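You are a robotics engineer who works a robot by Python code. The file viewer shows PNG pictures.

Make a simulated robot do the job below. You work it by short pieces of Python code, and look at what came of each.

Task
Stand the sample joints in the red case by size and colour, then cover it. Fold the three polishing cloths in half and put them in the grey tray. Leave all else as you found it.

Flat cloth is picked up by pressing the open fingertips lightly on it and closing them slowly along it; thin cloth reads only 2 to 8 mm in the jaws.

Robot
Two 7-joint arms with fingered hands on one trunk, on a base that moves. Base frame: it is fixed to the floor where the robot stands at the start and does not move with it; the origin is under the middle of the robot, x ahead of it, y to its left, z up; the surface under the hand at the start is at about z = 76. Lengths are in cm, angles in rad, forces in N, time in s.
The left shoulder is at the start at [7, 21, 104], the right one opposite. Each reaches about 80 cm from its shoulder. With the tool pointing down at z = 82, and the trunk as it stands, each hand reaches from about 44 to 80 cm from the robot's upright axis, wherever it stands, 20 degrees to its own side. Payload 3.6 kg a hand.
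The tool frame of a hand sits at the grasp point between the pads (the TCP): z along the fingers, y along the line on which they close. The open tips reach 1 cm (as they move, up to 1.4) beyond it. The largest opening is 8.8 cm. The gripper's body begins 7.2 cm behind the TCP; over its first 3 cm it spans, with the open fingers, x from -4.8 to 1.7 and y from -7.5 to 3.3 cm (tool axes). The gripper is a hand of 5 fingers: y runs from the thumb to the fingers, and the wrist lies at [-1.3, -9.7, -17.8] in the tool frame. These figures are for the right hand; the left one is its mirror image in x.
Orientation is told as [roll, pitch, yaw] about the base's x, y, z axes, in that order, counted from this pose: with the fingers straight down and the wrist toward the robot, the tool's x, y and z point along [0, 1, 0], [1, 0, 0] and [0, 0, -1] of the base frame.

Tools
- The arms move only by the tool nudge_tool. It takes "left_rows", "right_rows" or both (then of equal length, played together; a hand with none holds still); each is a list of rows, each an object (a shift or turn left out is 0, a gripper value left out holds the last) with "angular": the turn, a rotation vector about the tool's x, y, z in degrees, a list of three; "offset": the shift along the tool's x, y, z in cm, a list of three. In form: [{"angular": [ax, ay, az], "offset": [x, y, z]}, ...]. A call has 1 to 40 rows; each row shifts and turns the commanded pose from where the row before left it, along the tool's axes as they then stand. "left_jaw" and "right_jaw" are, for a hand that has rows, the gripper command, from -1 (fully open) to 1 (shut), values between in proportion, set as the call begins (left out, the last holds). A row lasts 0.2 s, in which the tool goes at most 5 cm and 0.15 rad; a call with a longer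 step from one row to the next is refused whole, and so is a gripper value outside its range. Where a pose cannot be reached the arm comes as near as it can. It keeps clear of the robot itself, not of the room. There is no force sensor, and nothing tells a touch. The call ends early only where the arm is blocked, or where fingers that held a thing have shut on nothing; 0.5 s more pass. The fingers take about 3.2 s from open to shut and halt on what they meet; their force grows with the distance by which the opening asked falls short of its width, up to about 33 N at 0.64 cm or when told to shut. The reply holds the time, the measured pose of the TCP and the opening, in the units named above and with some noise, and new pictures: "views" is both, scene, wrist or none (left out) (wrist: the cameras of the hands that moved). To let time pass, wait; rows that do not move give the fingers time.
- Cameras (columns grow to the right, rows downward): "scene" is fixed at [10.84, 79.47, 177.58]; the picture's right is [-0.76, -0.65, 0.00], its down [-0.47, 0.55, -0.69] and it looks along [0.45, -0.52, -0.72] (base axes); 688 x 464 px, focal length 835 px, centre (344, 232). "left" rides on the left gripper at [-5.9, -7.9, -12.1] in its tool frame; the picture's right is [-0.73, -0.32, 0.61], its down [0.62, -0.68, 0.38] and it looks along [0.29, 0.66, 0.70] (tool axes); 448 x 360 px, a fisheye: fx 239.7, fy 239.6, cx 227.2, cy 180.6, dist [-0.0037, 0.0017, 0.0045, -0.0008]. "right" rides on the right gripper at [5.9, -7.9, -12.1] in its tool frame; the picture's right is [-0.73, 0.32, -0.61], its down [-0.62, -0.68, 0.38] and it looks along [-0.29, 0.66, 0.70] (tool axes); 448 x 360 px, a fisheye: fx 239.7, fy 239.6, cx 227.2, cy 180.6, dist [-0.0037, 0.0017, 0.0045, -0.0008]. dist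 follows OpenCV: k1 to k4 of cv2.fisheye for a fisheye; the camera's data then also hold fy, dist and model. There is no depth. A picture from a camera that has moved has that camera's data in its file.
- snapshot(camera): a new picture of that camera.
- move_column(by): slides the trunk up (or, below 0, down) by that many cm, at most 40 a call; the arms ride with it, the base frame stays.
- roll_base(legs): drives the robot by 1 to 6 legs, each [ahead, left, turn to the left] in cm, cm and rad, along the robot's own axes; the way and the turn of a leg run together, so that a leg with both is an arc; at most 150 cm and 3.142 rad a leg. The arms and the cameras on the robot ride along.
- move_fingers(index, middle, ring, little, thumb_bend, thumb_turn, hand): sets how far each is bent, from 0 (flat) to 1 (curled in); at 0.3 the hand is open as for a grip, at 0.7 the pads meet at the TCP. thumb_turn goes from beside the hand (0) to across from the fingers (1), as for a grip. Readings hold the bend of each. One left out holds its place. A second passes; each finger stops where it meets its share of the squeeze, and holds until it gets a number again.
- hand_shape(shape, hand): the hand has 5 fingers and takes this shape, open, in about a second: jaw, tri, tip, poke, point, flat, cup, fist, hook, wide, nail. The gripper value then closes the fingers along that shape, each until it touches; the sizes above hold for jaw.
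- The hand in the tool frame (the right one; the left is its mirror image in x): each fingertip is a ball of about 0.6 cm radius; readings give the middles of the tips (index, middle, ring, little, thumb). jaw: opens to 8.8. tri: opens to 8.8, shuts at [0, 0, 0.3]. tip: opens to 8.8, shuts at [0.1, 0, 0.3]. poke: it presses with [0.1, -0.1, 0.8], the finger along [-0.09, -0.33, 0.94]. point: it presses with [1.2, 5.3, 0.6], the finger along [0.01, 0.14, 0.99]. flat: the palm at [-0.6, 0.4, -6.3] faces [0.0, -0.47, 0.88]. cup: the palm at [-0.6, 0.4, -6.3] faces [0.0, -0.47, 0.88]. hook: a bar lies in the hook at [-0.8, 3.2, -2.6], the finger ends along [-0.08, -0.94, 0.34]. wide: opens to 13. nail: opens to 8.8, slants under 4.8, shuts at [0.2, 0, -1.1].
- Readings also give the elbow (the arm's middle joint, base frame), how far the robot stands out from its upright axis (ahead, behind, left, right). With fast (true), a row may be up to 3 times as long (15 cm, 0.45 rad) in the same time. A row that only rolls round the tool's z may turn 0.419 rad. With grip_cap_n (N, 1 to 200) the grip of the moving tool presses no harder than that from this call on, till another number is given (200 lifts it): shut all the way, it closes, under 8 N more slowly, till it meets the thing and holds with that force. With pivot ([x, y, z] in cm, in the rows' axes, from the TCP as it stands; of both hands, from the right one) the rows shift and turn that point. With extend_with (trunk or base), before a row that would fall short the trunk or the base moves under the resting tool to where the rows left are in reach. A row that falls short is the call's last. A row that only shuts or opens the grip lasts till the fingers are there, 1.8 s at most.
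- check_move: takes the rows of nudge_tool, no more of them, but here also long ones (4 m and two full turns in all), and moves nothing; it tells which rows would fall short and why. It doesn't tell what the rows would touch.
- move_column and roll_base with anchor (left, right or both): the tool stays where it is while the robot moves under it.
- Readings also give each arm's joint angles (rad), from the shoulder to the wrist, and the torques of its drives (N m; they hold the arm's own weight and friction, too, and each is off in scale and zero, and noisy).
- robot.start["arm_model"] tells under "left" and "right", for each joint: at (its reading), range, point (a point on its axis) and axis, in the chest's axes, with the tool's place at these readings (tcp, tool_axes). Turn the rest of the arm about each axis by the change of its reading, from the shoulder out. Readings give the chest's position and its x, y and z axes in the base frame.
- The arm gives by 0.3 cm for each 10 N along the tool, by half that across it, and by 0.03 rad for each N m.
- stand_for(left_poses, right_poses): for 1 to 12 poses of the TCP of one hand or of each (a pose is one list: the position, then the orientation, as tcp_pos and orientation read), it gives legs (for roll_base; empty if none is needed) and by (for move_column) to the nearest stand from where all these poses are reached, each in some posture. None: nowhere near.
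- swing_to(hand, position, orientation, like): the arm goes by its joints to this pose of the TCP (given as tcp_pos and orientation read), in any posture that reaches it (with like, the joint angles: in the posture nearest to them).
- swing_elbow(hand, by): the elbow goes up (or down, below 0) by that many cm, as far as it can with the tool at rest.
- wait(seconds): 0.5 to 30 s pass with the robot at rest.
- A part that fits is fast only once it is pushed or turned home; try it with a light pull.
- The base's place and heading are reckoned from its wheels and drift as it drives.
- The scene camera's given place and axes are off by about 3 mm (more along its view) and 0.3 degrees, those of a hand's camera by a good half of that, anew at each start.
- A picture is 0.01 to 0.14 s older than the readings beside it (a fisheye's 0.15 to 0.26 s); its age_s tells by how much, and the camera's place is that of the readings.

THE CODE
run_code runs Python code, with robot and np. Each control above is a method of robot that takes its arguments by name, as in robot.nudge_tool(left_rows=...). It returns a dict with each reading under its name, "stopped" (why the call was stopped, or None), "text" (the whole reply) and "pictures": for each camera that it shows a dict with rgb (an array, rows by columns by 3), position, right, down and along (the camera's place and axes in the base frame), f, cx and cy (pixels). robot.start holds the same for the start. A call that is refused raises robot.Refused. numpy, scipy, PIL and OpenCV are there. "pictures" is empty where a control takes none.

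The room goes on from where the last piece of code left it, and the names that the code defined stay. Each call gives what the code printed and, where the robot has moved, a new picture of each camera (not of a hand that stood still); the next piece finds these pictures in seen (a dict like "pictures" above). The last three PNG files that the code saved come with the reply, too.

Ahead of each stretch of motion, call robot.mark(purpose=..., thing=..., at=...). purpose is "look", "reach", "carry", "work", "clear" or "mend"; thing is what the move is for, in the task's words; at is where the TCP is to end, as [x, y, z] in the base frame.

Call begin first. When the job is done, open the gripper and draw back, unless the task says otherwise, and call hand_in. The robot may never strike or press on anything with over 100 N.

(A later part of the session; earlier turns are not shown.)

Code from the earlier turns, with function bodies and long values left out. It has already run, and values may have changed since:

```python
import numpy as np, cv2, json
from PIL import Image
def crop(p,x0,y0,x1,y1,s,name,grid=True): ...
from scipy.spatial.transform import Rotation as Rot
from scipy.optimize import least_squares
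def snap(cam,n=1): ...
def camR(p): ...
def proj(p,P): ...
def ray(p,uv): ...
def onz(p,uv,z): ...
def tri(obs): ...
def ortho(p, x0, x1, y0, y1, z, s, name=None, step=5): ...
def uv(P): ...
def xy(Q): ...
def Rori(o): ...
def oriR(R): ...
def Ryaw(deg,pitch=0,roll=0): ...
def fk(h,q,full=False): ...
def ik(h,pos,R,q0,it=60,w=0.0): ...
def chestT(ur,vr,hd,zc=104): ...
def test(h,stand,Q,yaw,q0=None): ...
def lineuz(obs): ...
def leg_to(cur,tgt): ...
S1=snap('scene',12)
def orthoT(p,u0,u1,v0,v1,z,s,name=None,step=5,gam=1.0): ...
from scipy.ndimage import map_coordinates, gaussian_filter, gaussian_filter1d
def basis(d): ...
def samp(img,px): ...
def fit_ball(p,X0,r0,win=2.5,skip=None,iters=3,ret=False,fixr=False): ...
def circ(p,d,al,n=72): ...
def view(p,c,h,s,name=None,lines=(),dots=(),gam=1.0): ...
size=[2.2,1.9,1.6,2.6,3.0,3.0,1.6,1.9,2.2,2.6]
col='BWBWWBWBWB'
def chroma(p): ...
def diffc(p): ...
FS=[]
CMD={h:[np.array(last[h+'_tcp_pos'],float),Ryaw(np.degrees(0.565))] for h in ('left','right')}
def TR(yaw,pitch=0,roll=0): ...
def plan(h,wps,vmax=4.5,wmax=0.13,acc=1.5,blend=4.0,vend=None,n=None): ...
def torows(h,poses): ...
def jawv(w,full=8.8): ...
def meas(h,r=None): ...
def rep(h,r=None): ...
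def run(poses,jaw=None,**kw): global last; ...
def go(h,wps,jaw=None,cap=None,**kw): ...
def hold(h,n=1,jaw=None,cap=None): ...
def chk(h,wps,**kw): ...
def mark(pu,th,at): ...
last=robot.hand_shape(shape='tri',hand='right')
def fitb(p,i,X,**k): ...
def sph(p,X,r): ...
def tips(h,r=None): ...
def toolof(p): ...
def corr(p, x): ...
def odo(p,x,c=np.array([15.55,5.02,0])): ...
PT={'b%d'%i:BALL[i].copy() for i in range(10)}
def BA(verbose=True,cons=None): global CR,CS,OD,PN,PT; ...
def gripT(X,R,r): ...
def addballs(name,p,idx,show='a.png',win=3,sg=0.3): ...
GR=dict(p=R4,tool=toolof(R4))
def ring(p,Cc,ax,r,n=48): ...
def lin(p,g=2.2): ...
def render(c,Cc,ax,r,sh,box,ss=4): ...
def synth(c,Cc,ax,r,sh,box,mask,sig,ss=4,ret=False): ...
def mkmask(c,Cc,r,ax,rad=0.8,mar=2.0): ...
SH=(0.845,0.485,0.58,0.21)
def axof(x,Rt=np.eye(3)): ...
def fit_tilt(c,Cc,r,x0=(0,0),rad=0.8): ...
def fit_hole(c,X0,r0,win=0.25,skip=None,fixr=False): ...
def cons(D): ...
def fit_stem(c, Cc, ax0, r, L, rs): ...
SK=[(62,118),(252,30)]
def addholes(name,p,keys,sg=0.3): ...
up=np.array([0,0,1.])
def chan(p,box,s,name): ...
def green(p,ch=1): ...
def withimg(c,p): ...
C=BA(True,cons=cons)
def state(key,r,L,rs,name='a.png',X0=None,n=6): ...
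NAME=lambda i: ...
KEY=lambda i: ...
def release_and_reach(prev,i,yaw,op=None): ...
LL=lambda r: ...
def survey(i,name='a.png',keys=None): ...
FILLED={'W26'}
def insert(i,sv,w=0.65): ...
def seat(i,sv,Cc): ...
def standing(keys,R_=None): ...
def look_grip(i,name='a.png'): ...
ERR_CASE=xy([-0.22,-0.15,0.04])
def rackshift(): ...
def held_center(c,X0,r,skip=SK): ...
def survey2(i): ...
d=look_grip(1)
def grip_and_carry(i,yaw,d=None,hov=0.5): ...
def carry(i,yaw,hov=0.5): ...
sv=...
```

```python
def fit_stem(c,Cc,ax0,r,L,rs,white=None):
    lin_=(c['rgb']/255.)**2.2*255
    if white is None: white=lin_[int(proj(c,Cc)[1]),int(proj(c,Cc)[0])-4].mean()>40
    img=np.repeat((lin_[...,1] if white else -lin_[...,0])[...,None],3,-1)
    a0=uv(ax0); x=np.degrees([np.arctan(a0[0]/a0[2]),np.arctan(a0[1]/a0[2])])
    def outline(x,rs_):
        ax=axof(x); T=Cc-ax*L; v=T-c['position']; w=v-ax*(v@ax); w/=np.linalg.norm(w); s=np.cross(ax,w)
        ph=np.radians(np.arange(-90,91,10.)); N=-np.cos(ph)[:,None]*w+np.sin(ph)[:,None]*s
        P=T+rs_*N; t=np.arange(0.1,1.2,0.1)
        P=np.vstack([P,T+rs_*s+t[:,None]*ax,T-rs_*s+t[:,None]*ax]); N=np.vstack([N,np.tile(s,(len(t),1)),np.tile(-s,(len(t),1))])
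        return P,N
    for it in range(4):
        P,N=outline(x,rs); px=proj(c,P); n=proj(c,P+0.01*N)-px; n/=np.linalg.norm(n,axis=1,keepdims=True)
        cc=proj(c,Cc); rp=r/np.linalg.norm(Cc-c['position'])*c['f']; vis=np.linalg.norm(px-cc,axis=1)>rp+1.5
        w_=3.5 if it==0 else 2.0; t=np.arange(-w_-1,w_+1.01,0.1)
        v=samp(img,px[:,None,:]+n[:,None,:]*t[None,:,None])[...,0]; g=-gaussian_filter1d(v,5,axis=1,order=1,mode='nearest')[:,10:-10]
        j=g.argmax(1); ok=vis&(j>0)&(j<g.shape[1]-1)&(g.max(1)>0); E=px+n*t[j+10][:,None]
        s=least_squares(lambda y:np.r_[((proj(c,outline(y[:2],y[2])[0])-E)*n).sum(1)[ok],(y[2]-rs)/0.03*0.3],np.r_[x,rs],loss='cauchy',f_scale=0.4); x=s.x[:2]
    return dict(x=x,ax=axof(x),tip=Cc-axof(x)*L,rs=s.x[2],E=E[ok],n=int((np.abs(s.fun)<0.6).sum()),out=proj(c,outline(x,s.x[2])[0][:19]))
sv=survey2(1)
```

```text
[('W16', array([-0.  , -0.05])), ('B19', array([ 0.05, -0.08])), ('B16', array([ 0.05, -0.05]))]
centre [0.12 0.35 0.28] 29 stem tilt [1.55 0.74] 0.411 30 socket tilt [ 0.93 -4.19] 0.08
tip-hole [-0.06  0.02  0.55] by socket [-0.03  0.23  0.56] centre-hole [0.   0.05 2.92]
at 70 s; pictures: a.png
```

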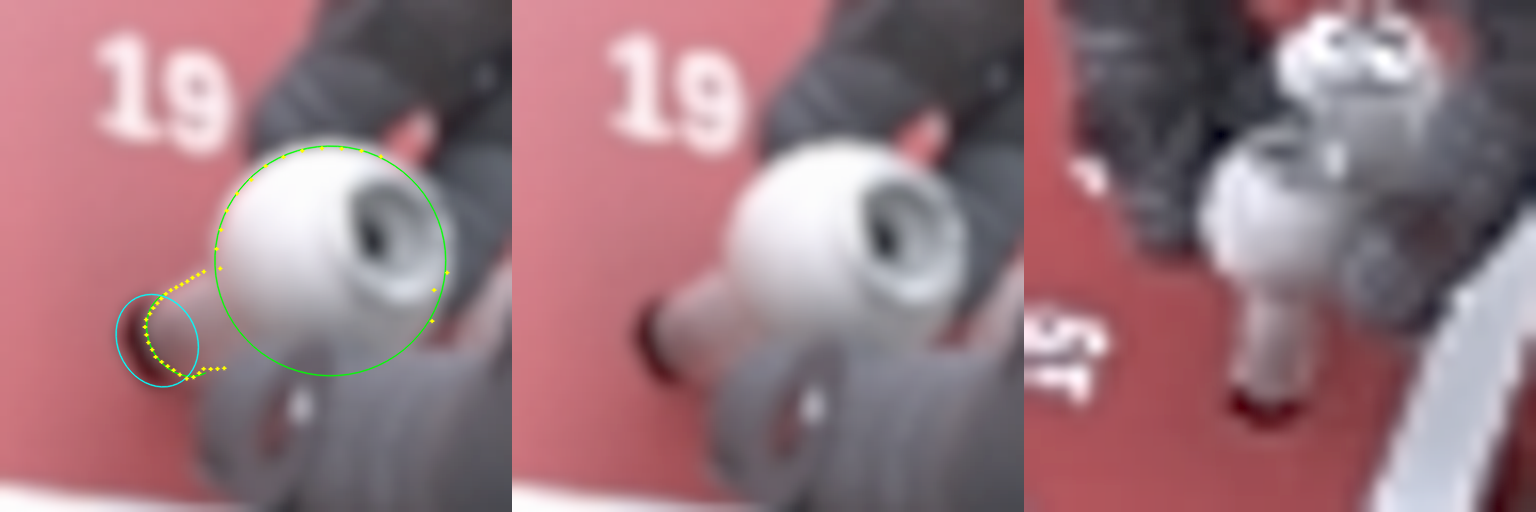

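```python
def fuse(sv,w=0.75,lat=0.2):
    h=sv['C']-sv['R']['position']; h[2]=0; h/=np.linalg.norm(h); dd=sv['tips']-sv['tip']; dd[2]=0
    t=sv['tip']+w*h*(dd@h)+lat*(dd-h*(dd@h)); print('fused',uv(t-sv['H']))
    return dict(sv,tip=t,tips=t)
insert(1,fuse(sv))
```

```text
fused [-0.1   0.14  0.55]
right t 71.0 stop None uv [ 53.59 -48.84  80.28] err [-0.24 -0.17  0.1 ] rot err [ 0.11 -0.01 -0.02] w 1.08 chest z 103.98
   tips [[0.75, 1.2, 0.29], [-0.71, 0.84, 0.32], [-2.12, -0.43, -5.6], [-3.15, -0.44, -5.9], [0.01, -1.29, 0.17]] q [1.677, 2.306, -1.826, 2.236, -2.169, 0.97, -2.372] tau [-3.94, -2.88, 5.93, -0.19, -0.44, -0.64, 0.1]
gave 0.00 centre [0.11 0.36 0.28] centre-hole [ 0.13 -0.1   2.01] socket [ 1.28 -4.61]
right t 72.1 stop None uv [ 53.51 -48.78  79.45] err [-0.21 -0.19  0.13] rot err [ 0.11 -0.01 -0.02] w 1.08 chest z 103.98
   tips [[0.75, 1.2, 0.29], [-0.71, 0.84, 0.32], [-2.12, -0.43, -5.6], [-3.15, -0.44, -5.9], [0.01, -1.29, 0.17]] q [1.677, 2.306, -1.857, 2.232, -2.197, 0.949, -2.356] tau [-3.58, -3.39, 5.28, 0.12, -0.21, -0.55, -0.02]
gave 0.03 centre [0.11 0.36 0.28] centre-hole [ 0.06 -0.03  1.19] expected z 1.29 socket [ 1.79 -2.47]
at 72 s; pictures: scene, right, b.png, c.png
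```

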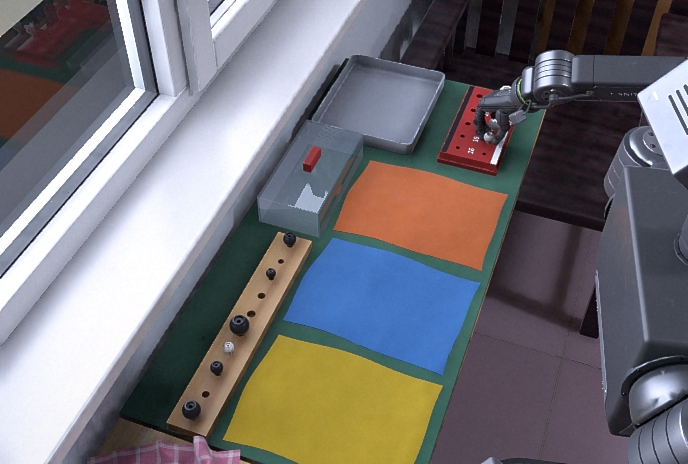

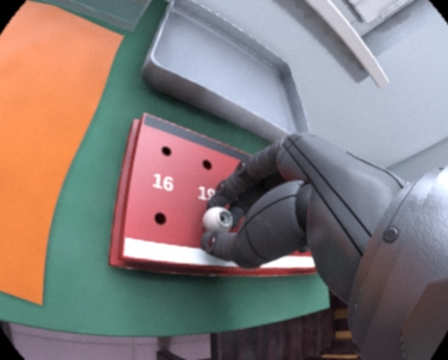

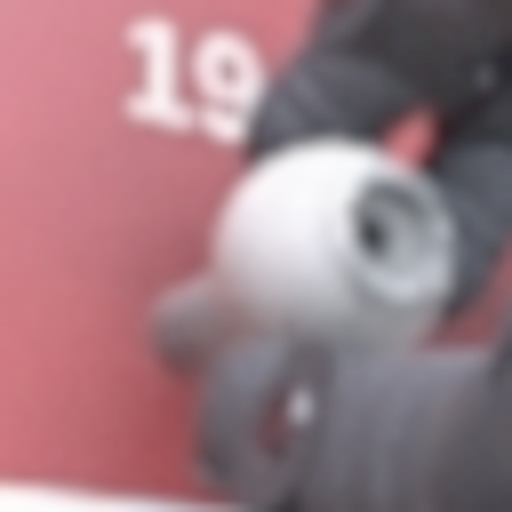

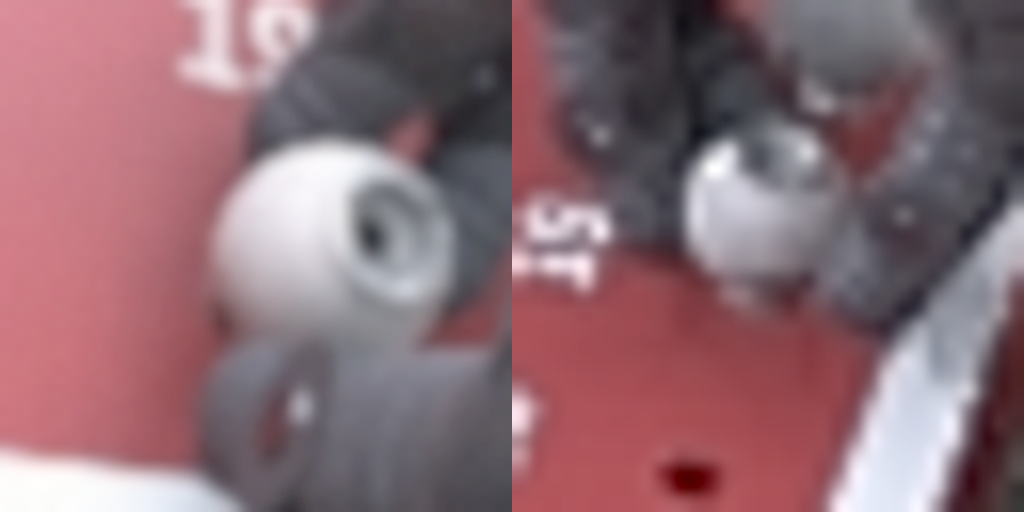

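```python
def gripT(X,R,r):
    off=np.array([0.08,np.interp(r,[0.8,1.1,1.3,1.5],[0.27,0.24,0.12,0.12]),np.interp(r,[0.8,1.1],[0.3,0.25])])
    return X-R@off
ERR_RACK=xy([-0.08,-0.09,0.0])
release_and_reach(1,6,16,op=3.3)
d=look_grip(6)
```

```text
right t 73.9 stop None uv [ 53.52 -48.78  79.42] err [-0.2  -0.19  0.1 ] rot err [ 0.11 -0.01 -0.02] w 3.46 chest z 103.98
   tips [[0.63, 2.37, 0.35], [-0.68, 2.17, 0.29], [-2.13, -0.56, -4.67], [-2.99, -0.66, -5.19], [-0.03, -2.48, 0.2]] q [1.677, 2.304, -1.857, 2.232, -2.197, 0.949, -2.356] tau [-3.18, -1.9, 5.57, -0.12, -0.21, -0.38, 0.01]
right t 79.3 stop None uv [77.4  10.23 79.09] err [-0.14 -0.25  0.01] rot err [-0.13  0.19 -0.42] w 3.36 chest z 103.97
   tips [[0.63, 2.2, 0.24], [-0.68, 2.17, 0.29], [-2.13, -0.56, -4.67], [-2.99, -0.66, -5.19], [-0.06, -2.31, 0.22]] q [1.66, 0.318, -1.923, 1.459, -2.107, 1.012, -1.801] tau [12.53, -0.29, 6.21, -1.61, -0.5, -0.16, 0.01]
seen - known [-0.08 -0.14  0.  ] 48 ball in tool [0.14 0.27 0.31]
to go [-0.02  0.06 -0.01]
at 79 s; pictures: scene, right, a.png
```

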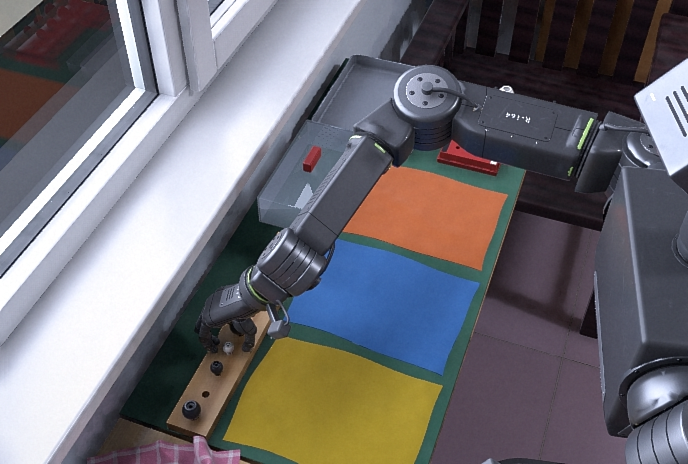

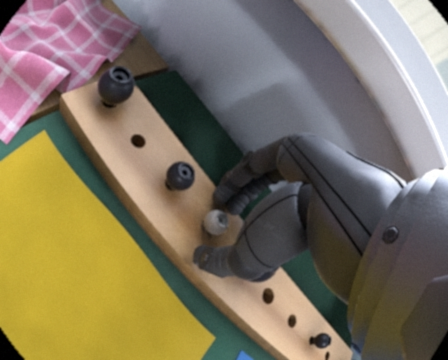

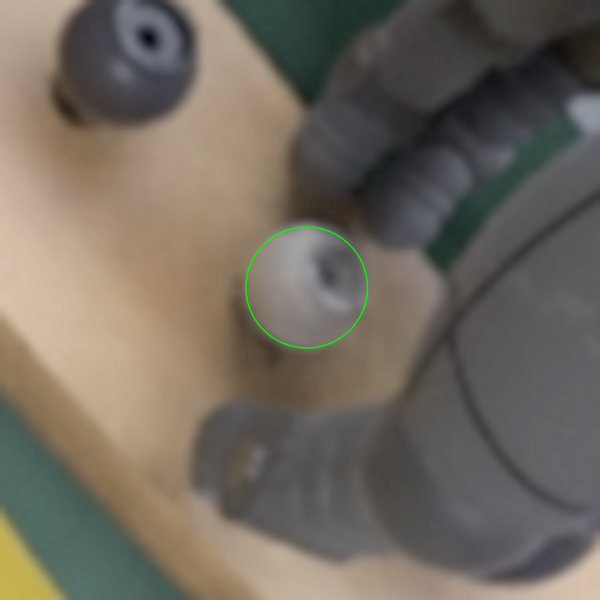

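```python
if grip_and_carry(6,-25,d): sv=survey2(6); fuse(sv)
```

```text
right t 81.3 stop None uv [77.41 10.29 79.11] err [-0.13 -0.19  0.03] rot err [-0.17  0.23 -0.42] w 0.73 chest z 103.97
   tips [[0.77, 0.92, 0.43], [-0.68, 0.56, 0.26], [-2.12, -0.57, -4.95], [-3.13, -0.74, -5.52], [-0.06, -1.3, 0.24]] q [1.66, 0.316, -1.923, 1.457, -2.105, 1.012, -1.803] tau [12.81, -0.65, 5.77, -1.41, -0.38, -0.22, -0.01]
ball in tool [0.08 0.25 0.35] [0.16 0.18 0.35] 24
right t 86.5 stop None uv [ 53.47 -45.39  81.2 ] err [-0.33 -0.2   0.19] rot err [-0.2   0.31 -0.21] w 0.56 chest z 103.94
   tips [[0.65, 1.01, 0.34], [-0.85, 0.47, 0.29], [-2.05, -0.37, -5.49], [-3.04, -0.41, -5.88], [-0.08, -1.06, 0.19]] q [1.55, 2.279, -1.752, 2.349, -2.208, 0.979, -2.217] tau [-2.89, -1.04, 5.26, -0.49, -0.41, -0.46, 0.0]
[('B16', array([ 0.05, -0.09]))]
centre [0.17 0.27 0.35] 31 stem tilt [-6.64  2.82] 0.371 19 socket tilt [-7.39  4.68] 0.08
tip-hole [ 0.25 -0.11  0.65] by socket [ 0.28 -0.18  0.66] centre-hole [-0.    0.    2.86]
fused [ 0.28 -0.16  0.65]
at 87 s; pictures: scene, right, b.png, a.png
```

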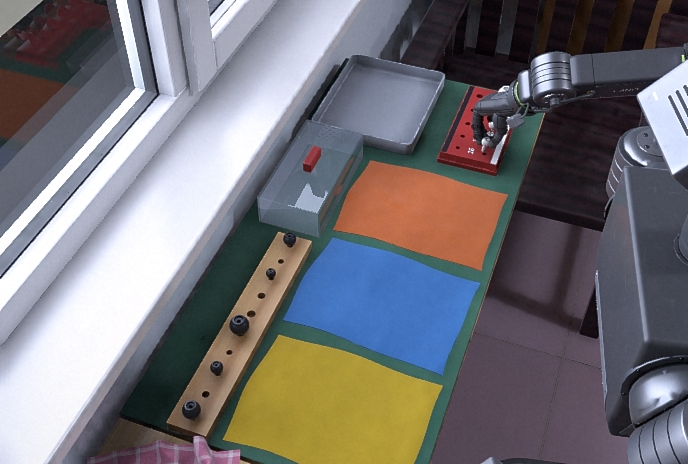

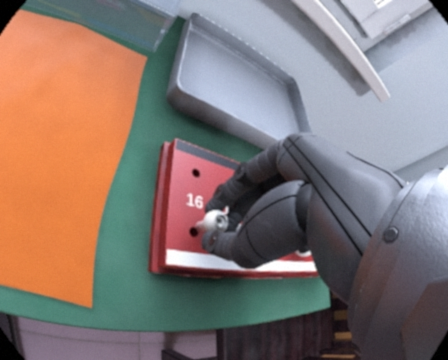

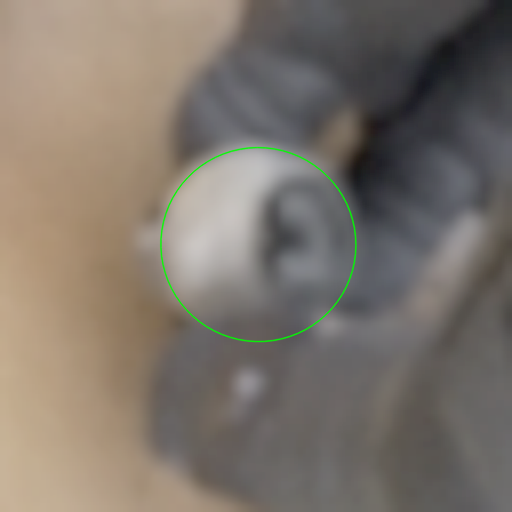

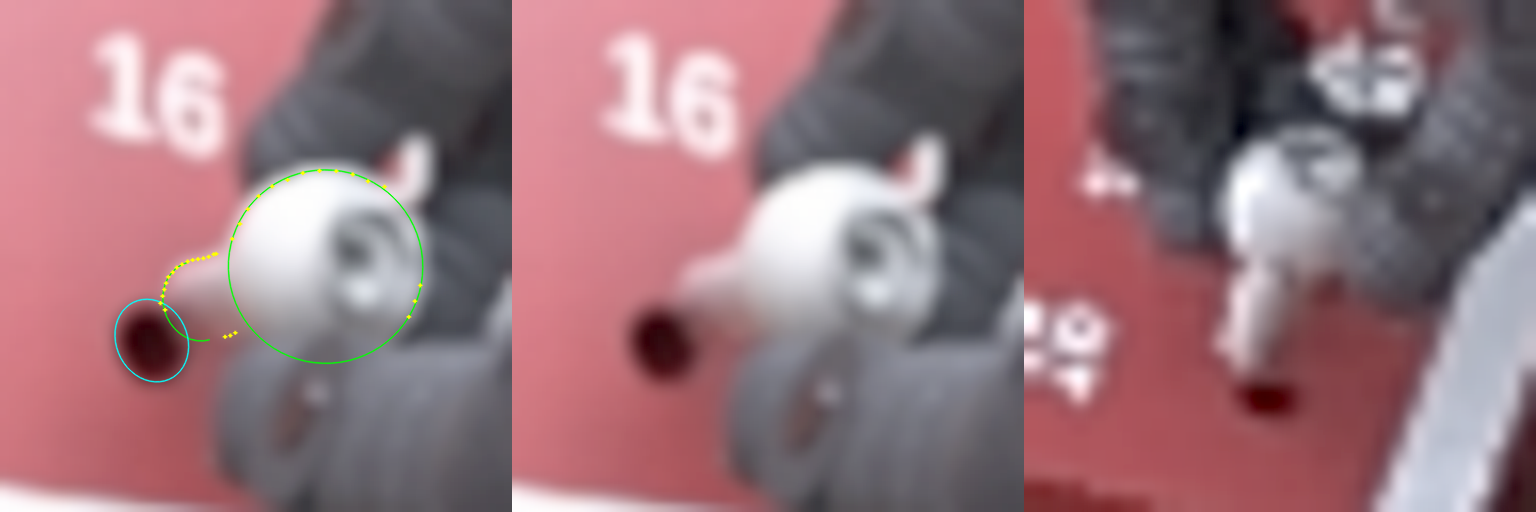

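```python
def upright(i,sv,hov=0.35):
    r=size[i]/2; t=fuse(sv)['tip']; ax=sv['C']-t; ax/=np.linalg.norm(ax)
    w=np.cross(ax,up); w*=np.arcsin(np.linalg.norm(w))/np.linalg.norm(w); print('turn',np.degrees(uv(w)))
    p0,R0_=CMD['right']; p0=p0.copy(); goal=sv['H']+[0,0,LL(r)+hov]; n=max(2,int(np.ceil(np.linalg.norm(w)/0.06))); ps=[]
    for s in np.arange(1,n+1)/n:
        Q=Rot.from_rotvec(w*s).as_matrix(); ps.append((sv['C']+s*(goal-sv['C'])+Q@(p0-sv['C']),Q@R0_))
    run({'right':ps})
upright(6,sv)
sv=survey2(6); fuse(sv);
```

```text
fused [ 0.28 -0.16  0.65]
turn [ 4.1  7.3 -0. ]
right t 87.7 stop None uv [ 53.54 -45.37  80.89] err [-0.28 -0.17  0.15] rot err [ 0.    0.07 -0.26] w 0.56 chest z 103.94
   tips [[0.65, 1.01, 0.34], [-0.85, 0.47, 0.29], [-2.05, -0.37, -5.49], [-3.04, -0.41, -5.88], [-0.08, -1.06, 0.19]] q [1.504, 2.203, -1.688, 2.262, -2.014, 1.051, -2.295] tau [-2.88, -0.5, 6.05, -0.7, -0.24, -0.37, 0.04]
[('B16', array([ 0.03, -0.09]))]
centre [0.17 0.28 0.35] 33 stem tilt [-0.24  0.18] 0.372 27 socket tilt [2.05 0.99] 0.06
tip-hole [0.05 0.02 0.3 ] by socket [-0.04 -0.01  0.3 ] centre-hole [0.04 0.03 2.53]
fused [0.03 0.02 0.3 ]
at 88 s; pictures: scene, right, a.png
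```

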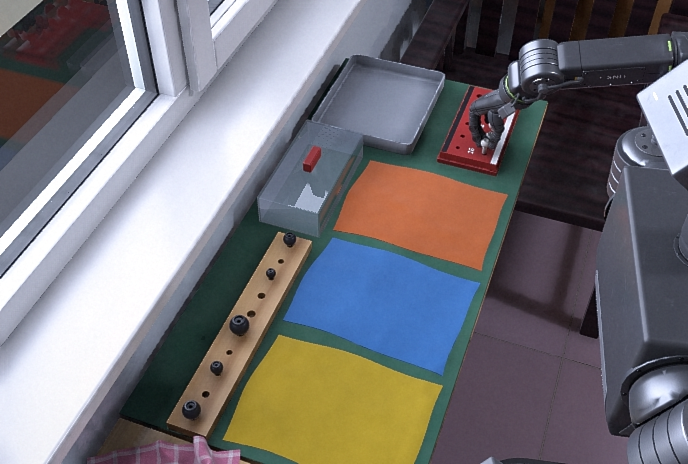

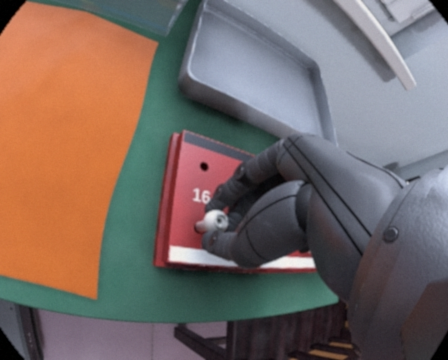

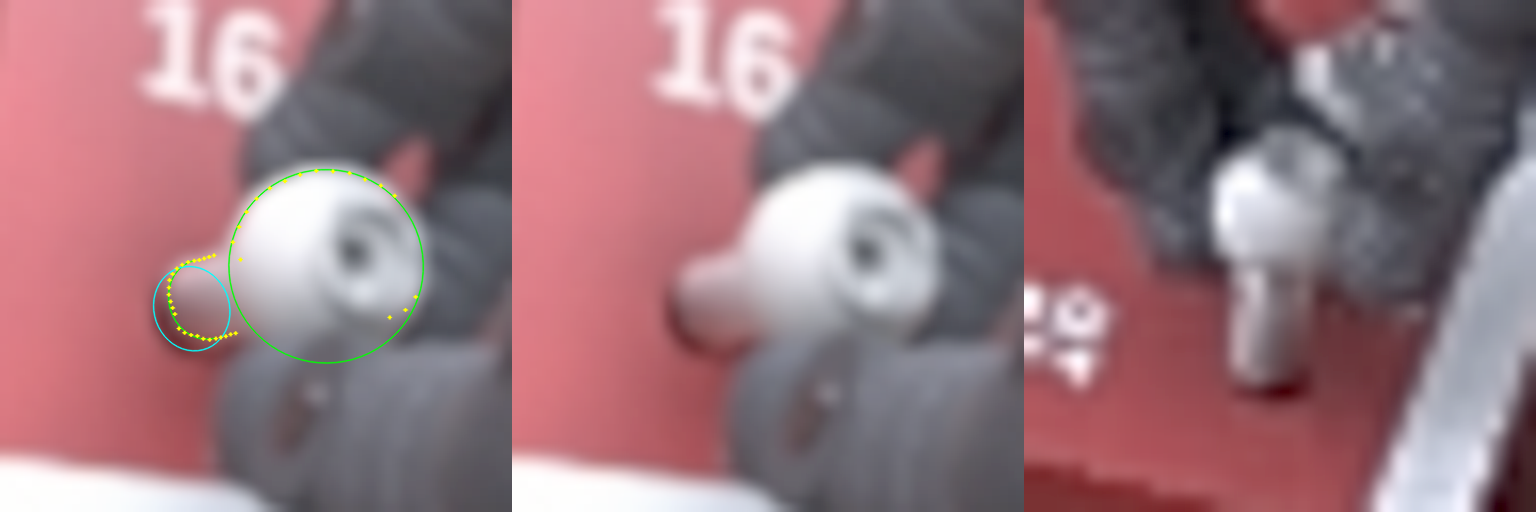

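```python
insert(6,fuse(sv))
```

```text
fused [0.03 0.02 0.3 ]
right t 88.9 stop None uv [ 53.54 -45.31  80.25] err [-0.26 -0.09  0.17] rot err [-0.12 -0.03 -0.24] w 0.56 chest z 103.94
   tips [[0.69, 0.87, 0.46], [-0.85, 0.47, 0.29], [-2.05, -0.37, -5.49], [-3.04, -0.41, -5.88], [-0.08, -1.06, 0.19]] q [1.501, 2.197, -1.709, 2.262, -2.037, 1.031, -2.281] tau [-2.44, -0.74, 6.07, 0.18, -0.25, -0.4, -0.02]
gave 0.01 centre [0.16 0.21 0.36] centre-hole [-0.04  0.09  1.9 ] socket [ 1.51 -0.85]
right t 89.8 stop None uv [ 53.57 -45.42  79.59] err [-0.27 -0.13  0.4 ] rot err [-0.08 -0.15 -0.25] w 0.53 chest z 103.94
   tips [[0.69, 0.87, 0.46], [-0.85, 0.47, 0.29], [-2.05, -0.37, -5.49], [-3.04, -0.41, -5.88], [-0.11, -1.27, 0.3]] q [1.52, 2.194, -1.744, 2.251, -2.058, 1.021, -2.279] tau [-2.89, -1.16, 3.26, -0.17, 0.12, -0.16, 0.01]
gave 0.23 centre [0.15 0.2  0.36] centre-hole [-0.   -0.    1.23] expected z 1.15 socket [-0.77 -2.81]
at 90 s; pictures: scene, right, b.png, c.png
```

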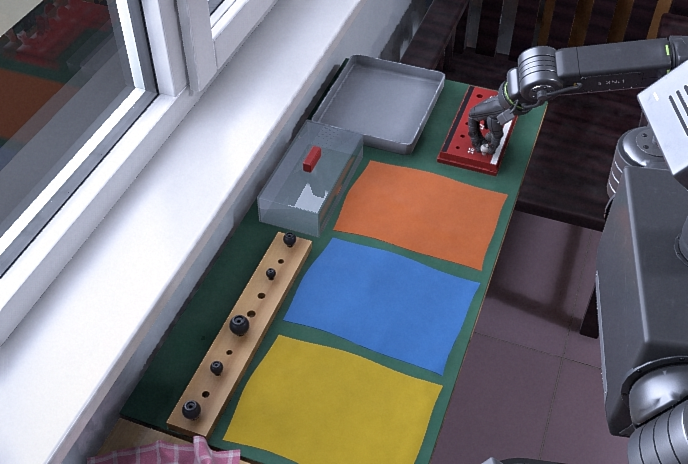

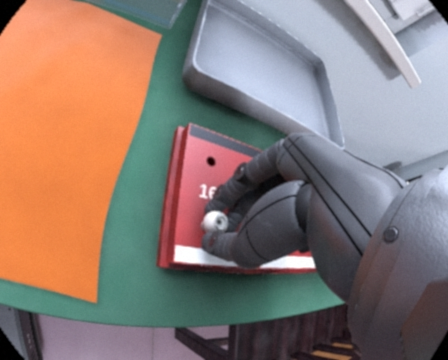

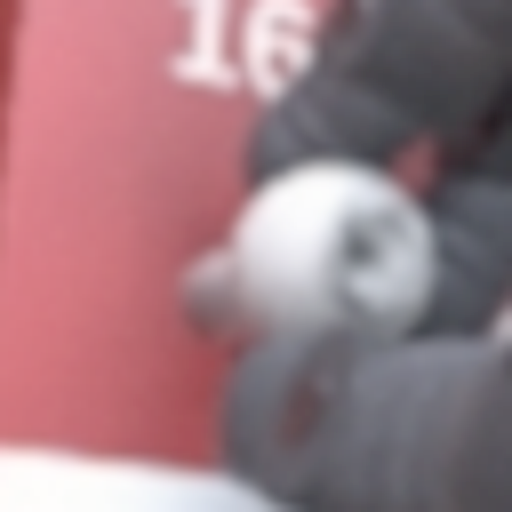

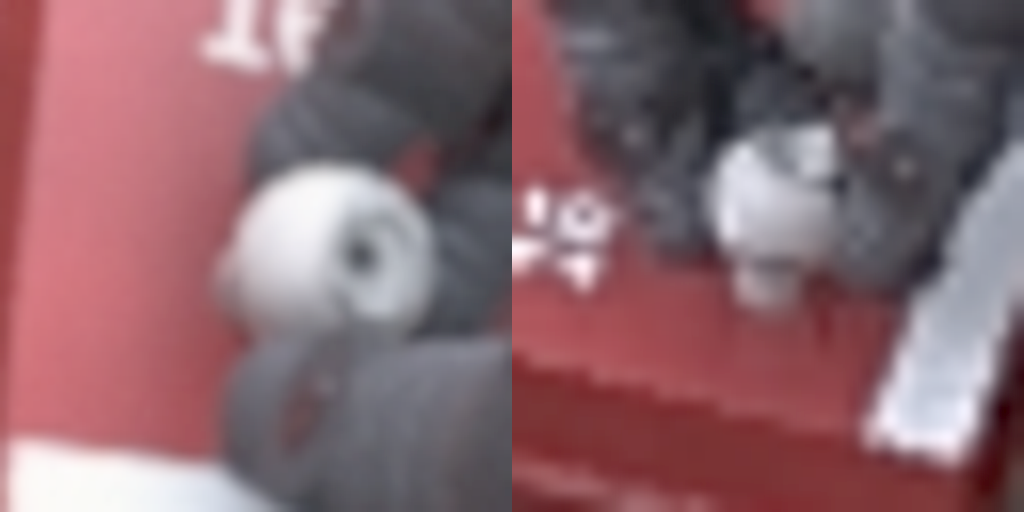

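```python
def release_and_reach(prev,i,yaw,op=None,op2=None):
    op=op or size[prev]+1.2
    p0,R0_=CMD['right']; p0=p0.copy(); mark('clear',NAME(prev),p0+[0,0,5])
    pre=max(0,(meas('right')[0]-p0)[2]-0.15)
    run({'right':[(p0+[0,0,pre],R0_)]*3},jaw=jawv(op))
    Rn=TR(yaw); T=gripT(PT['b%d'%i],Rn,size[i]/2)-ERR_RACK
    mark('reach',NAME(i),T)
    wps=[(p0+[0,0,5.5],R0_,2.8),(T+[0,0,6],Rn,3.0),(T,Rn)]
    ps=plan('right',wps,acc=1.3,vend=0.7)
    if op2 is None: run({'right':ps})
    else:
        k=next(j for j,p in enumerate(ps) if p[0][2]>p0[2]+2.5)
        go('right',[(p0+[0,0,2.6],R0_)],acc=1.3); go('right',wps,jaw=jawv(op2),acc=1.6,vend=0.7)
ERR_RACK=xy([-0.07,-0.09,0.01])
release_and_reach(6,5,14,op=2.8,op2=4.7)
d=look_grip(5)
```

```text
right t 91.0 stop None uv [ 53.55 -45.39  79.64] err [-0.28 -0.1   0.2 ] rot err [-0.07 -0.04 -0.25] w 2.9 chest z 103.93
   tips [[0.82, 2.2, 0.16], [-0.8, 1.86, 0.28], [-2.02, -0.49, -5.08], [-3.11, -0.63, -5.54], [-0.01, -2.24, 0.15]] q [1.518, 2.196, -1.74, 2.255, -2.056, 1.023, -2.279] tau [-2.38, 0.17, 5.0, -0.11, -0.22, -0.31, -0.03]
right t 92.1 stop None uv [ 53.56 -45.38  81.95] err [-0.28 -0.09  0.16] rot err [-0.12 -0.03 -0.24] w 2.83 chest z 103.93
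   tips [[0.72, 1.96, 0.28], [-0.8, 1.86, 0.28], [-2.11, -0.67, -4.57], [-2.97, -0.68, -5.19], [-0.01, -2.11, 0.28]] q [1.508, 2.208, -1.649, 2.267, -1.984, 1.079, -2.311] tau [-3.06, 0.52, 6.07, -0.34, -0.12, -0.23, -0.07]
right t 97.1 stop None uv [77.59  6.58 79.69] err [-0.14 -0.16  0.04] rot err [-0.03  0.25 -0.48] w 4.51 chest z 103.9
   tips [[0.75, 2.87, 0.25], [-0.7, 2.92, 0.3], [-2.11, -0.67, -4.57], [-2.97, -0.68, -5.19], [0.02, -2.95, 0.37]] q [1.667, 0.428, -1.904, 1.555, -2.133, 1.042, -1.791] tau [12.19, -0.52, 6.39, -1.27, -0.51, -0.19, -0.02]
seen - known [-0.07 -0.1   0.  ] 55 ball in tool [0.08 0.13 0.3 ]
to go [ 0.01 -0.   -0.05]
at 97 s; pictures: scene, right, a.png
```

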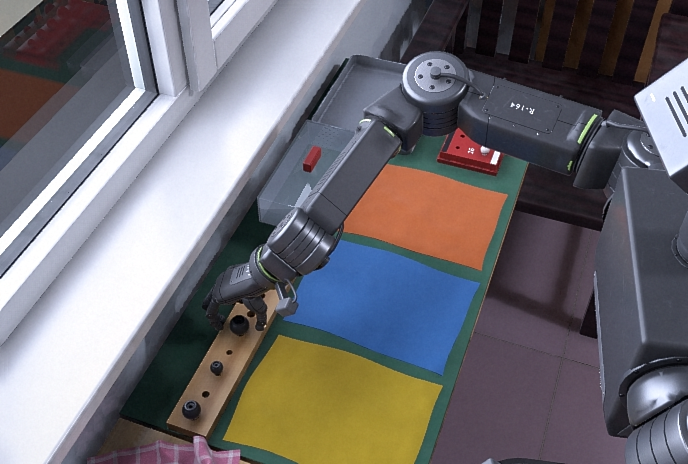

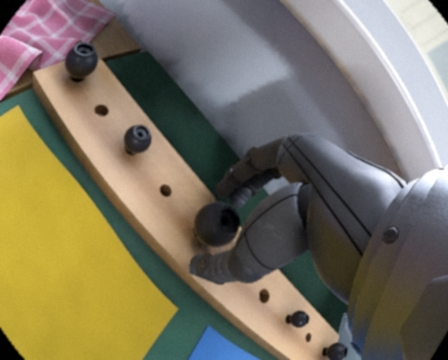

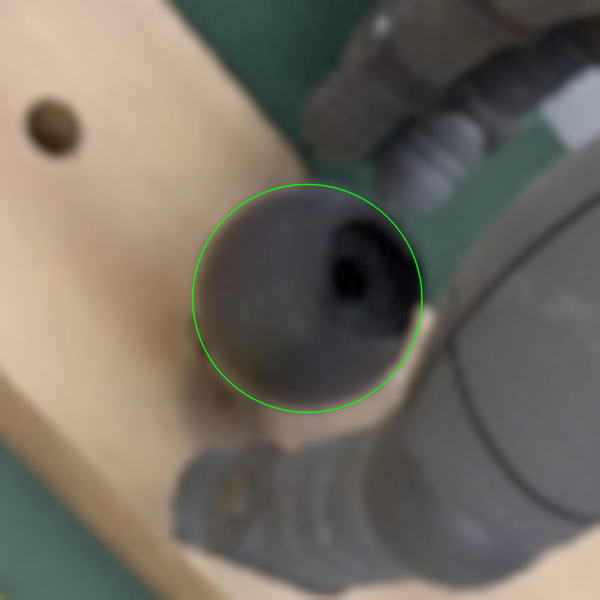

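```python
ERR_CASE=xy([-0.25,-0.16,0.08])
if grip_and_carry(5,-30,d,hov=1.3): sv=survey2(5); fuse(sv)
```

```text
right t 98.9 stop None uv [77.6   6.55 79.72] err [-0.13 -0.19  0.07] rot err [-0.03  0.25 -0.48] w 2.38 chest z 103.9
   tips [[0.72, 1.93, 0.27], [-0.76, 1.71, 0.34], [-2.09, -0.68, -5.02], [-3.0, -0.73, -5.58], [0.03, -1.85, 0.3]] q [1.667, 0.429, -1.904, 1.555, -2.133, 1.042, -1.791] tau [11.89, -1.17, 6.47, -1.53, -0.45, -0.14, 0.0]
ball in tool [0.1  0.13 0.33] [0.19 0.39 0.33] 29
right t 104.8 stop None uv [ 58.4  -61.72  82.54] err [-0.37 -0.18  0.13] rot err [ 0.02  0.11 -0.2 ] w 2.42 chest z 103.96
   tips [[0.72, 1.93, 0.27], [-0.77, 1.67, 0.3], [-2.16, -0.38, -5.55], [-3.11, -0.5, -5.93], [0.02, -1.79, 0.21]] q [1.85, 2.114, -1.789, 1.689, -1.943, 1.005, -2.747] tau [-2.37, -6.55, 6.63, 0.3, -0.18, -0.66, 0.01]
[('B26', array([-0.04, -0.03])), ('B22', array([-0.04,  0.03])), ('B19', array([-0.03,  0.08]))]
centre [0.23 0.3  0.33] 19 stem tilt [-0.43  5.76] 0.586 12 socket tilt [10.58  7.92] 0.41
tip-hole [-0.06 -0.22  1.36] by socket [-0.61 -0.32  1.42] centre-hole [-0.09  0.07  4.24]
fused [-0.21 -0.17  1.36]
at 105 s; pictures: scene, right, b.png, a.png
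```

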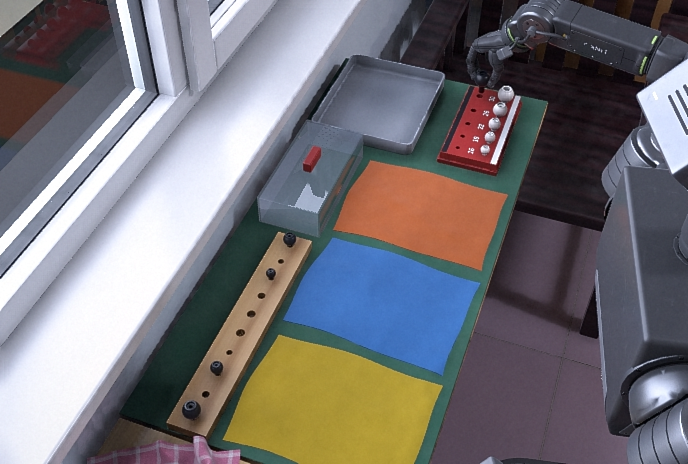

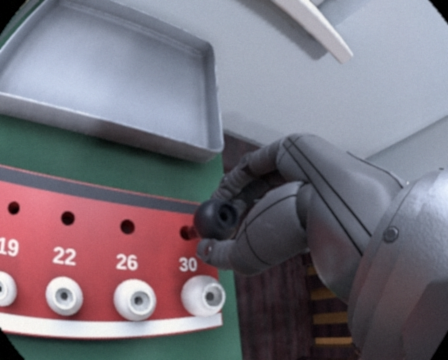

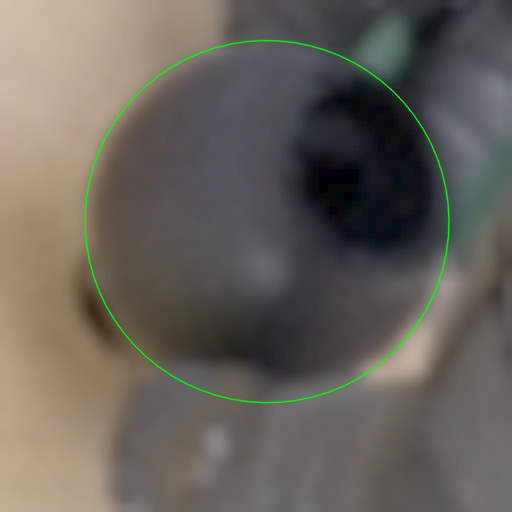

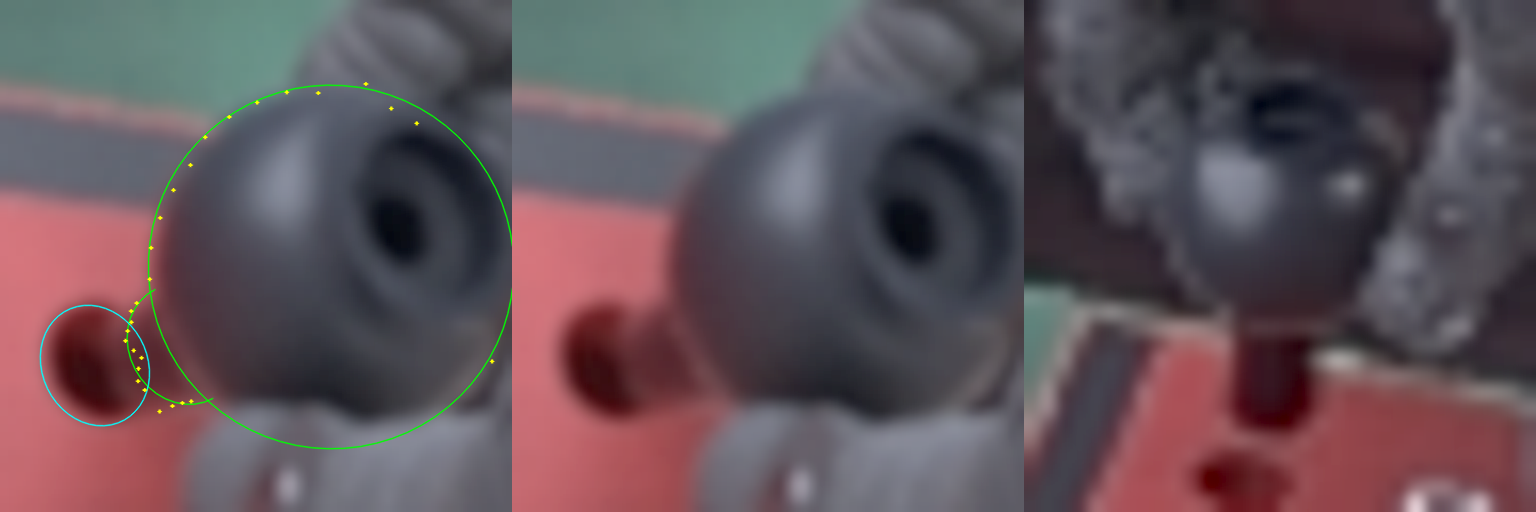

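```python
Rb=snap('right',20)
def chan3(p,box,s,name,lines=()):
    x0,y0,x1,y1=box; a=p['rgb'][y0:y1,x0:x1].astype(float); out=[]
    for z in (a[...,0],a[...,2],(a[...,0]-a[...,2])/(a[...,0]+a[...,2]+10)):
        lo,hi=np.percentile(z,[0.5,88]); z=np.clip((z-lo)/(hi-lo),0,1)
        im=cv2.cvtColor(cv2.resize((z*255).astype(np.uint8),None,fx=s,fy=s,interpolation=cv2.INTER_CUBIC),cv2.COLOR_GRAY2RGB)
        for L in lines: cv2.polylines(im,[(((np.asarray(L)-[x0,y0]+0.5)*s-0.5)*16).round().astype(np.int32)],False,(0,255,0),1,cv2.LINE_AA,4)
        out.append(im)
    Image.fromarray(np.hstack(out)).save(name)
chan3(Rb,(172,194,242,250),8,'a.png')
c=corr(Rb,CR); Cc=sv['C']
chan3(Rb,(172,194,242,250),8,'b.png',lines=[sph(c,Cc,1.5),ring(c,Cc-up*LL(1.5),up,0.6),ring(c,Cc+up*1.5*SH[0],up,1.5*SH[1]),ring(c,Cc+up*1.5*SH[2],up,1.5*SH[3])])
Sb=snap('scene',16); cs=C['S']
a=view(Sb,proj(cs,Cc)+[0,6],16,18,lines=[sph(cs,Cc,1.5),ring(cs,Cc-up*LL(1.5),up,0.6),ring(cs,sv['H'],up,0.62)],gam=0.6); b=view(Sb,proj(cs,Cc)+[0,6],16,18,gam=0.6)
Image.fromarray(np.hstack([a,b])).save('c.png')
```

```text
at 105 s; pictures: a.png, b.png, c.png
```

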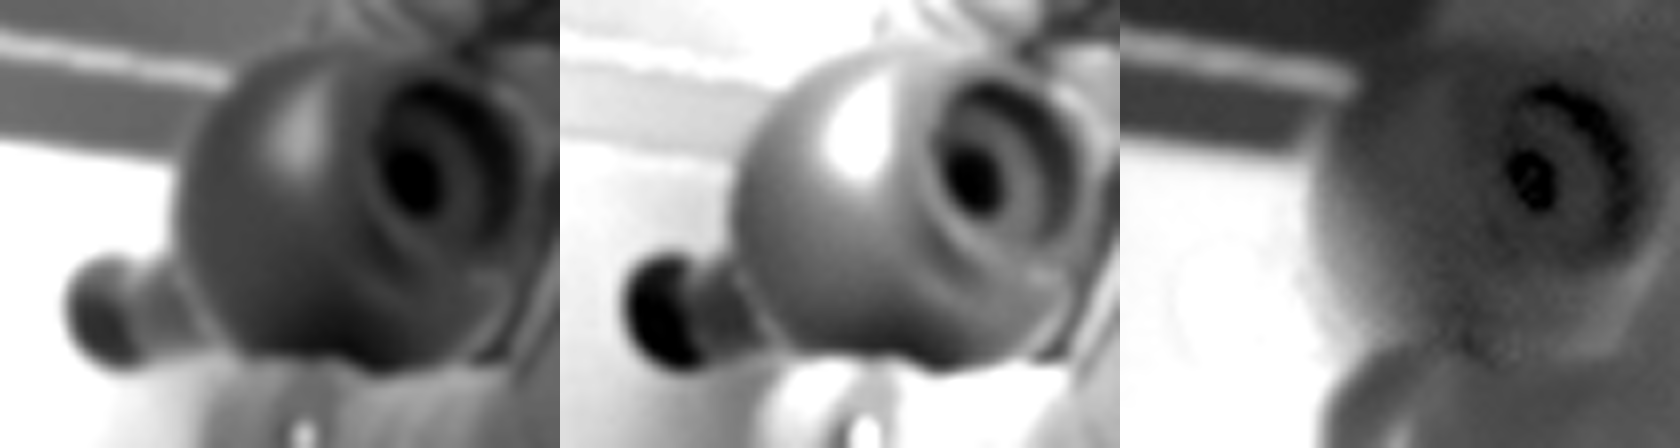

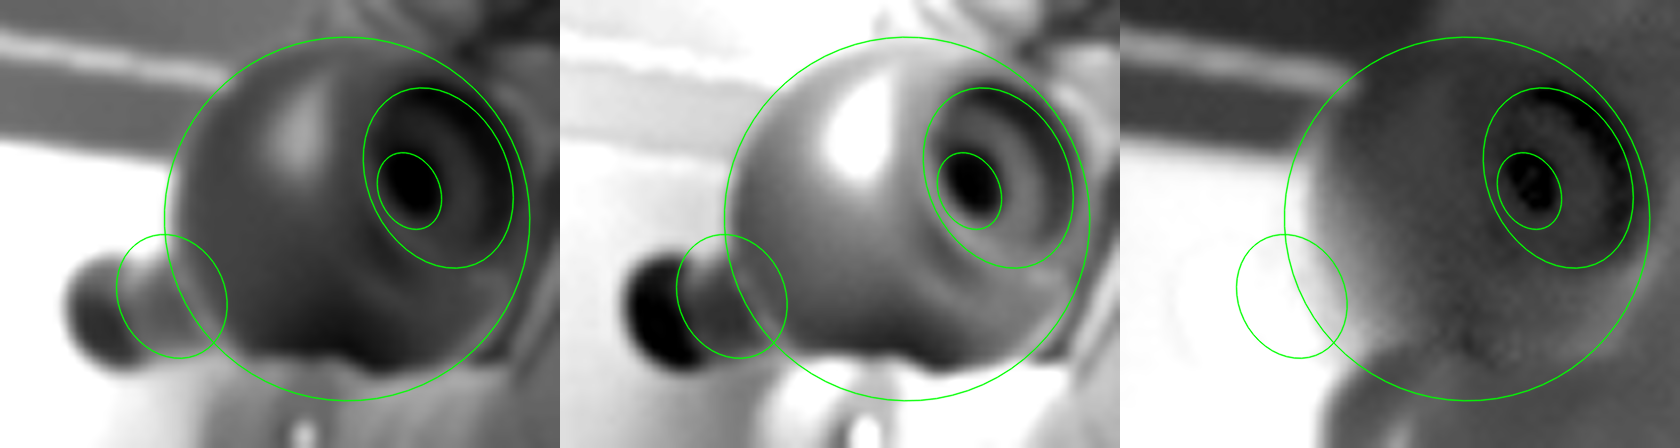

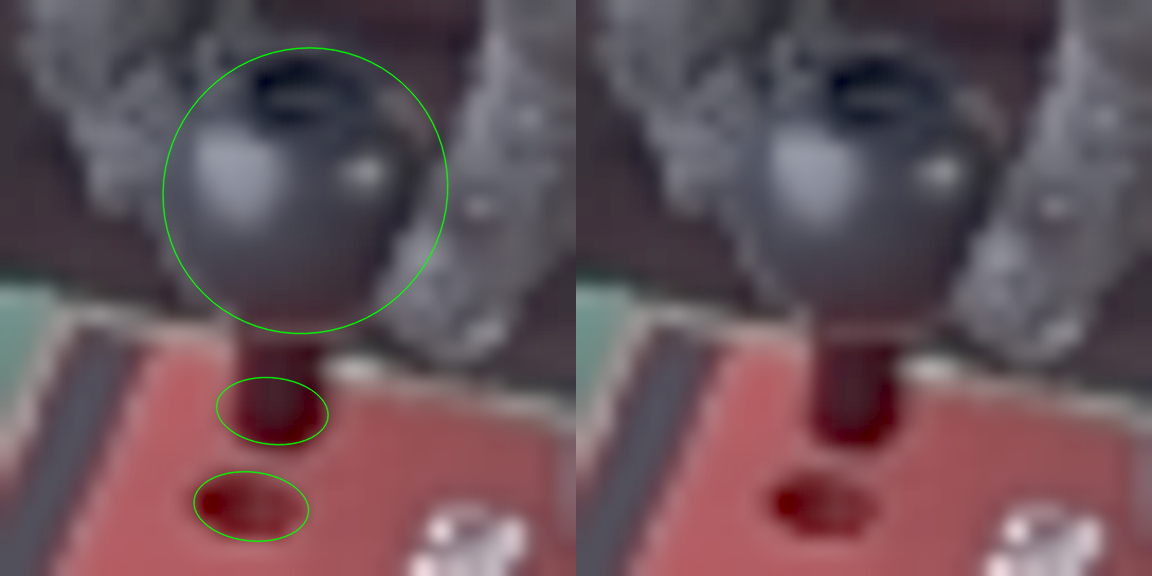

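```python
def synth2(c,Cc,ax,r,box,mask,ss=4,ret=False):
    q=dict(c); q['rgb']=255*(c['rgb']/255.)**(1/2.2)   # fit in the picture's own grey levels
    return synth(q,Cc,ax,r,SH,box,mask,1.1,ss=ss,ret=ret)
fit_tilt_w=fit_tilt
def fit_tilt(c,Cc,r,x0=(0,0),rad=0.8):
    px=proj(c,Cc); white=np.median(c['rgb'][int(px[1])-3:int(px[1])+4,int(px[0])-7:int(px[0])-2,1])>115
    if white: return fit_tilt_w(c,Cc,r,x0,rad)
    box,mask=mkmask(c,Cc,r,axof(x0),0.58,1.0)
    g=[(np.sum(np.abs(synth2(c,Cc,axof((a,b)),r,box,mask,2))),(a,b)) for a in (-8,-4,0,4,8) for b in (-8,-4,0,4,8)]
    s=least_squares(lambda x:synth2(c,Cc,axof(x-100),r,box,mask),np.array(min(g)[1])+100.,diff_step=0.007,max_nfev=15,loss='soft_l1',f_scale=0.05)
    return s.x-100,np.sqrt((s.fun**2).mean())
for nm,i in (('R3',5),('R2',5),('R3',7),('R3',0)):
    c=C[nm]; f=fit_ball(lin(c),PT['b%d'%i],size[i]/2,skip=[(50,130)]); Cc=c['position']+f['d']*np.linalg.norm(PT['b%d'%i]-c['position'])
    print(nm,i,fit_tilt(c,Cc,size[i]/2))
c=corr(Rb,CR)
for ch in (0,1,2):
    Cc,f=held_center(green(c,ch),sv['C'],1.5,skip=[(62,135),(262,30)]); so=fit_tilt(c,Cc,1.5)
    print(ch,uv(Cc-sv['H']),f['n'],so,uv(Cc-axof(so[0])*LL(1.5)-sv['H']))
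```

```text
R3 5 (array([-1.3 ,  0.15]), np.float64(0.10978044438330169))
R2 5 (array([-0., -0.]), np.float64(0.07066010075114718))
R3 7 (array([0., 0.]), np.float64(0.07896496431161709))
R3 0 (array([ 7.86, -3.96]), np.float64(0.0987720238777815))
0 [-0.11  0.06  4.24] 16 (array([ 8.05, -3.98]), np.float64(0.08715598934236478)) [-0.51  0.26  1.38]
1 [-0.08  0.06  4.24] 21 (array([ 4.9 , -1.94]), np.float64(0.07285913678598675)) [-0.32  0.16  1.36]
2 [-0.1   0.06  4.24] 23 (array([ 7.05, -2.53]), np.float64(0.08253998961740498)) [-0.46  0.19  1.37]
at 105 s; pictures: none, as the robot has not moved
```

```python
def manual(sv,du,dv):
    t=sv['H']+xy([du,dv,(sv['tip']-sv['H'])[2]]); return dict(sv,tip=t,tips=t)
def insert(i,sv,w=0.65):
    r=size[i]/2; p0,Rn=CMD['right']; p0=p0.copy()
    t=w*sv['tip']+(1-w)*sv['tips']-sv['H']; d=np.r_[-t[:2],0]; e0=(meas('right')[0]-p0)[2]
    dz=t[2]+0.35; zs=[dz-0.7,dz-0.45,dz-0.22,dz] if dz<1.3 else [(dz-0.7)/2,dz-0.7,dz-0.45,dz-0.22,dz]
    zs=[z for z in zs if z>0.03]
    run({'right':[(p0+d+[0,0,-z],Rn) for z in zs]})
    e1=(meas('right')[0]-CMD['right'][0])[2]
    R_=snap('right',4); c=corr(R_,CR); pt,Rt=toolof(R_); Cc,f=held_center(c,pt+Rt@GR['X0'],r,skip=SK)
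    print('gave %.2f'%(e1-e0),'centre',Rt.T@(Cc-pt),f['n'],'centre-hole',uv(Cc-sv['H']))
    a=view(R_,f['c']-[8,0],32,8,gam=0.6); Image.fromarray(a).save('b.png')
    if e1-e0>0.13 or np.linalg.norm(Rt.T@(Cc-pt)-GR['X0'])>0.25:
        print('resists'); return False
    return seat(i,sv,Cc)
insert(5,manual(sv,-0.19,0.09))
```

```text
right t 106.2 stop None uv [ 58.6  -61.74  80.81] err [-0.37 -0.1   0.11] rot err [ 0.04  0.23 -0.2 ] w 2.45 chest z 103.96
   tips [[0.72, 1.93, 0.27], [-0.77, 1.67, 0.3], [-2.16, -0.38, -5.55], [-3.11, -0.5, -5.93], [0.02, -1.79, 0.21]] q [1.843, 2.107, -1.841, 1.676, -1.953, 0.948, -2.73] tau [-2.31, -5.39, 7.07, 0.76, -0.11, -0.6, 0.09]
gave -0.02 centre [0.21 0.31 0.33] 25 centre-hole [0.1  0.04 2.5 ]
right t 107.5 stop None uv [ 58.5  -61.77  80.03] err [-0.38 -0.11  0.16] rot err [ 0.02  0.11 -0.2 ] w 2.45 chest z 103.96
   tips [[0.72, 1.93, 0.27], [-0.77, 1.67, 0.3], [-2.16, -0.38, -5.55], [-3.11, -0.5, -5.93], [0.02, -1.79, 0.21]] q [1.84, 2.107, -1.864, 1.67, -1.958, 0.922, -2.724] tau [-2.41, -4.95, 6.31, 0.55, -0.1, -0.37, -0.04]
gave 0.05 centre [0.2  0.37 0.33] centre-hole [ 0.05 -0.05  1.71] expected z 1.81 socket [ 3.32 -0.89]
at 108 s; pictures: scene, right, b.png, c.png
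```

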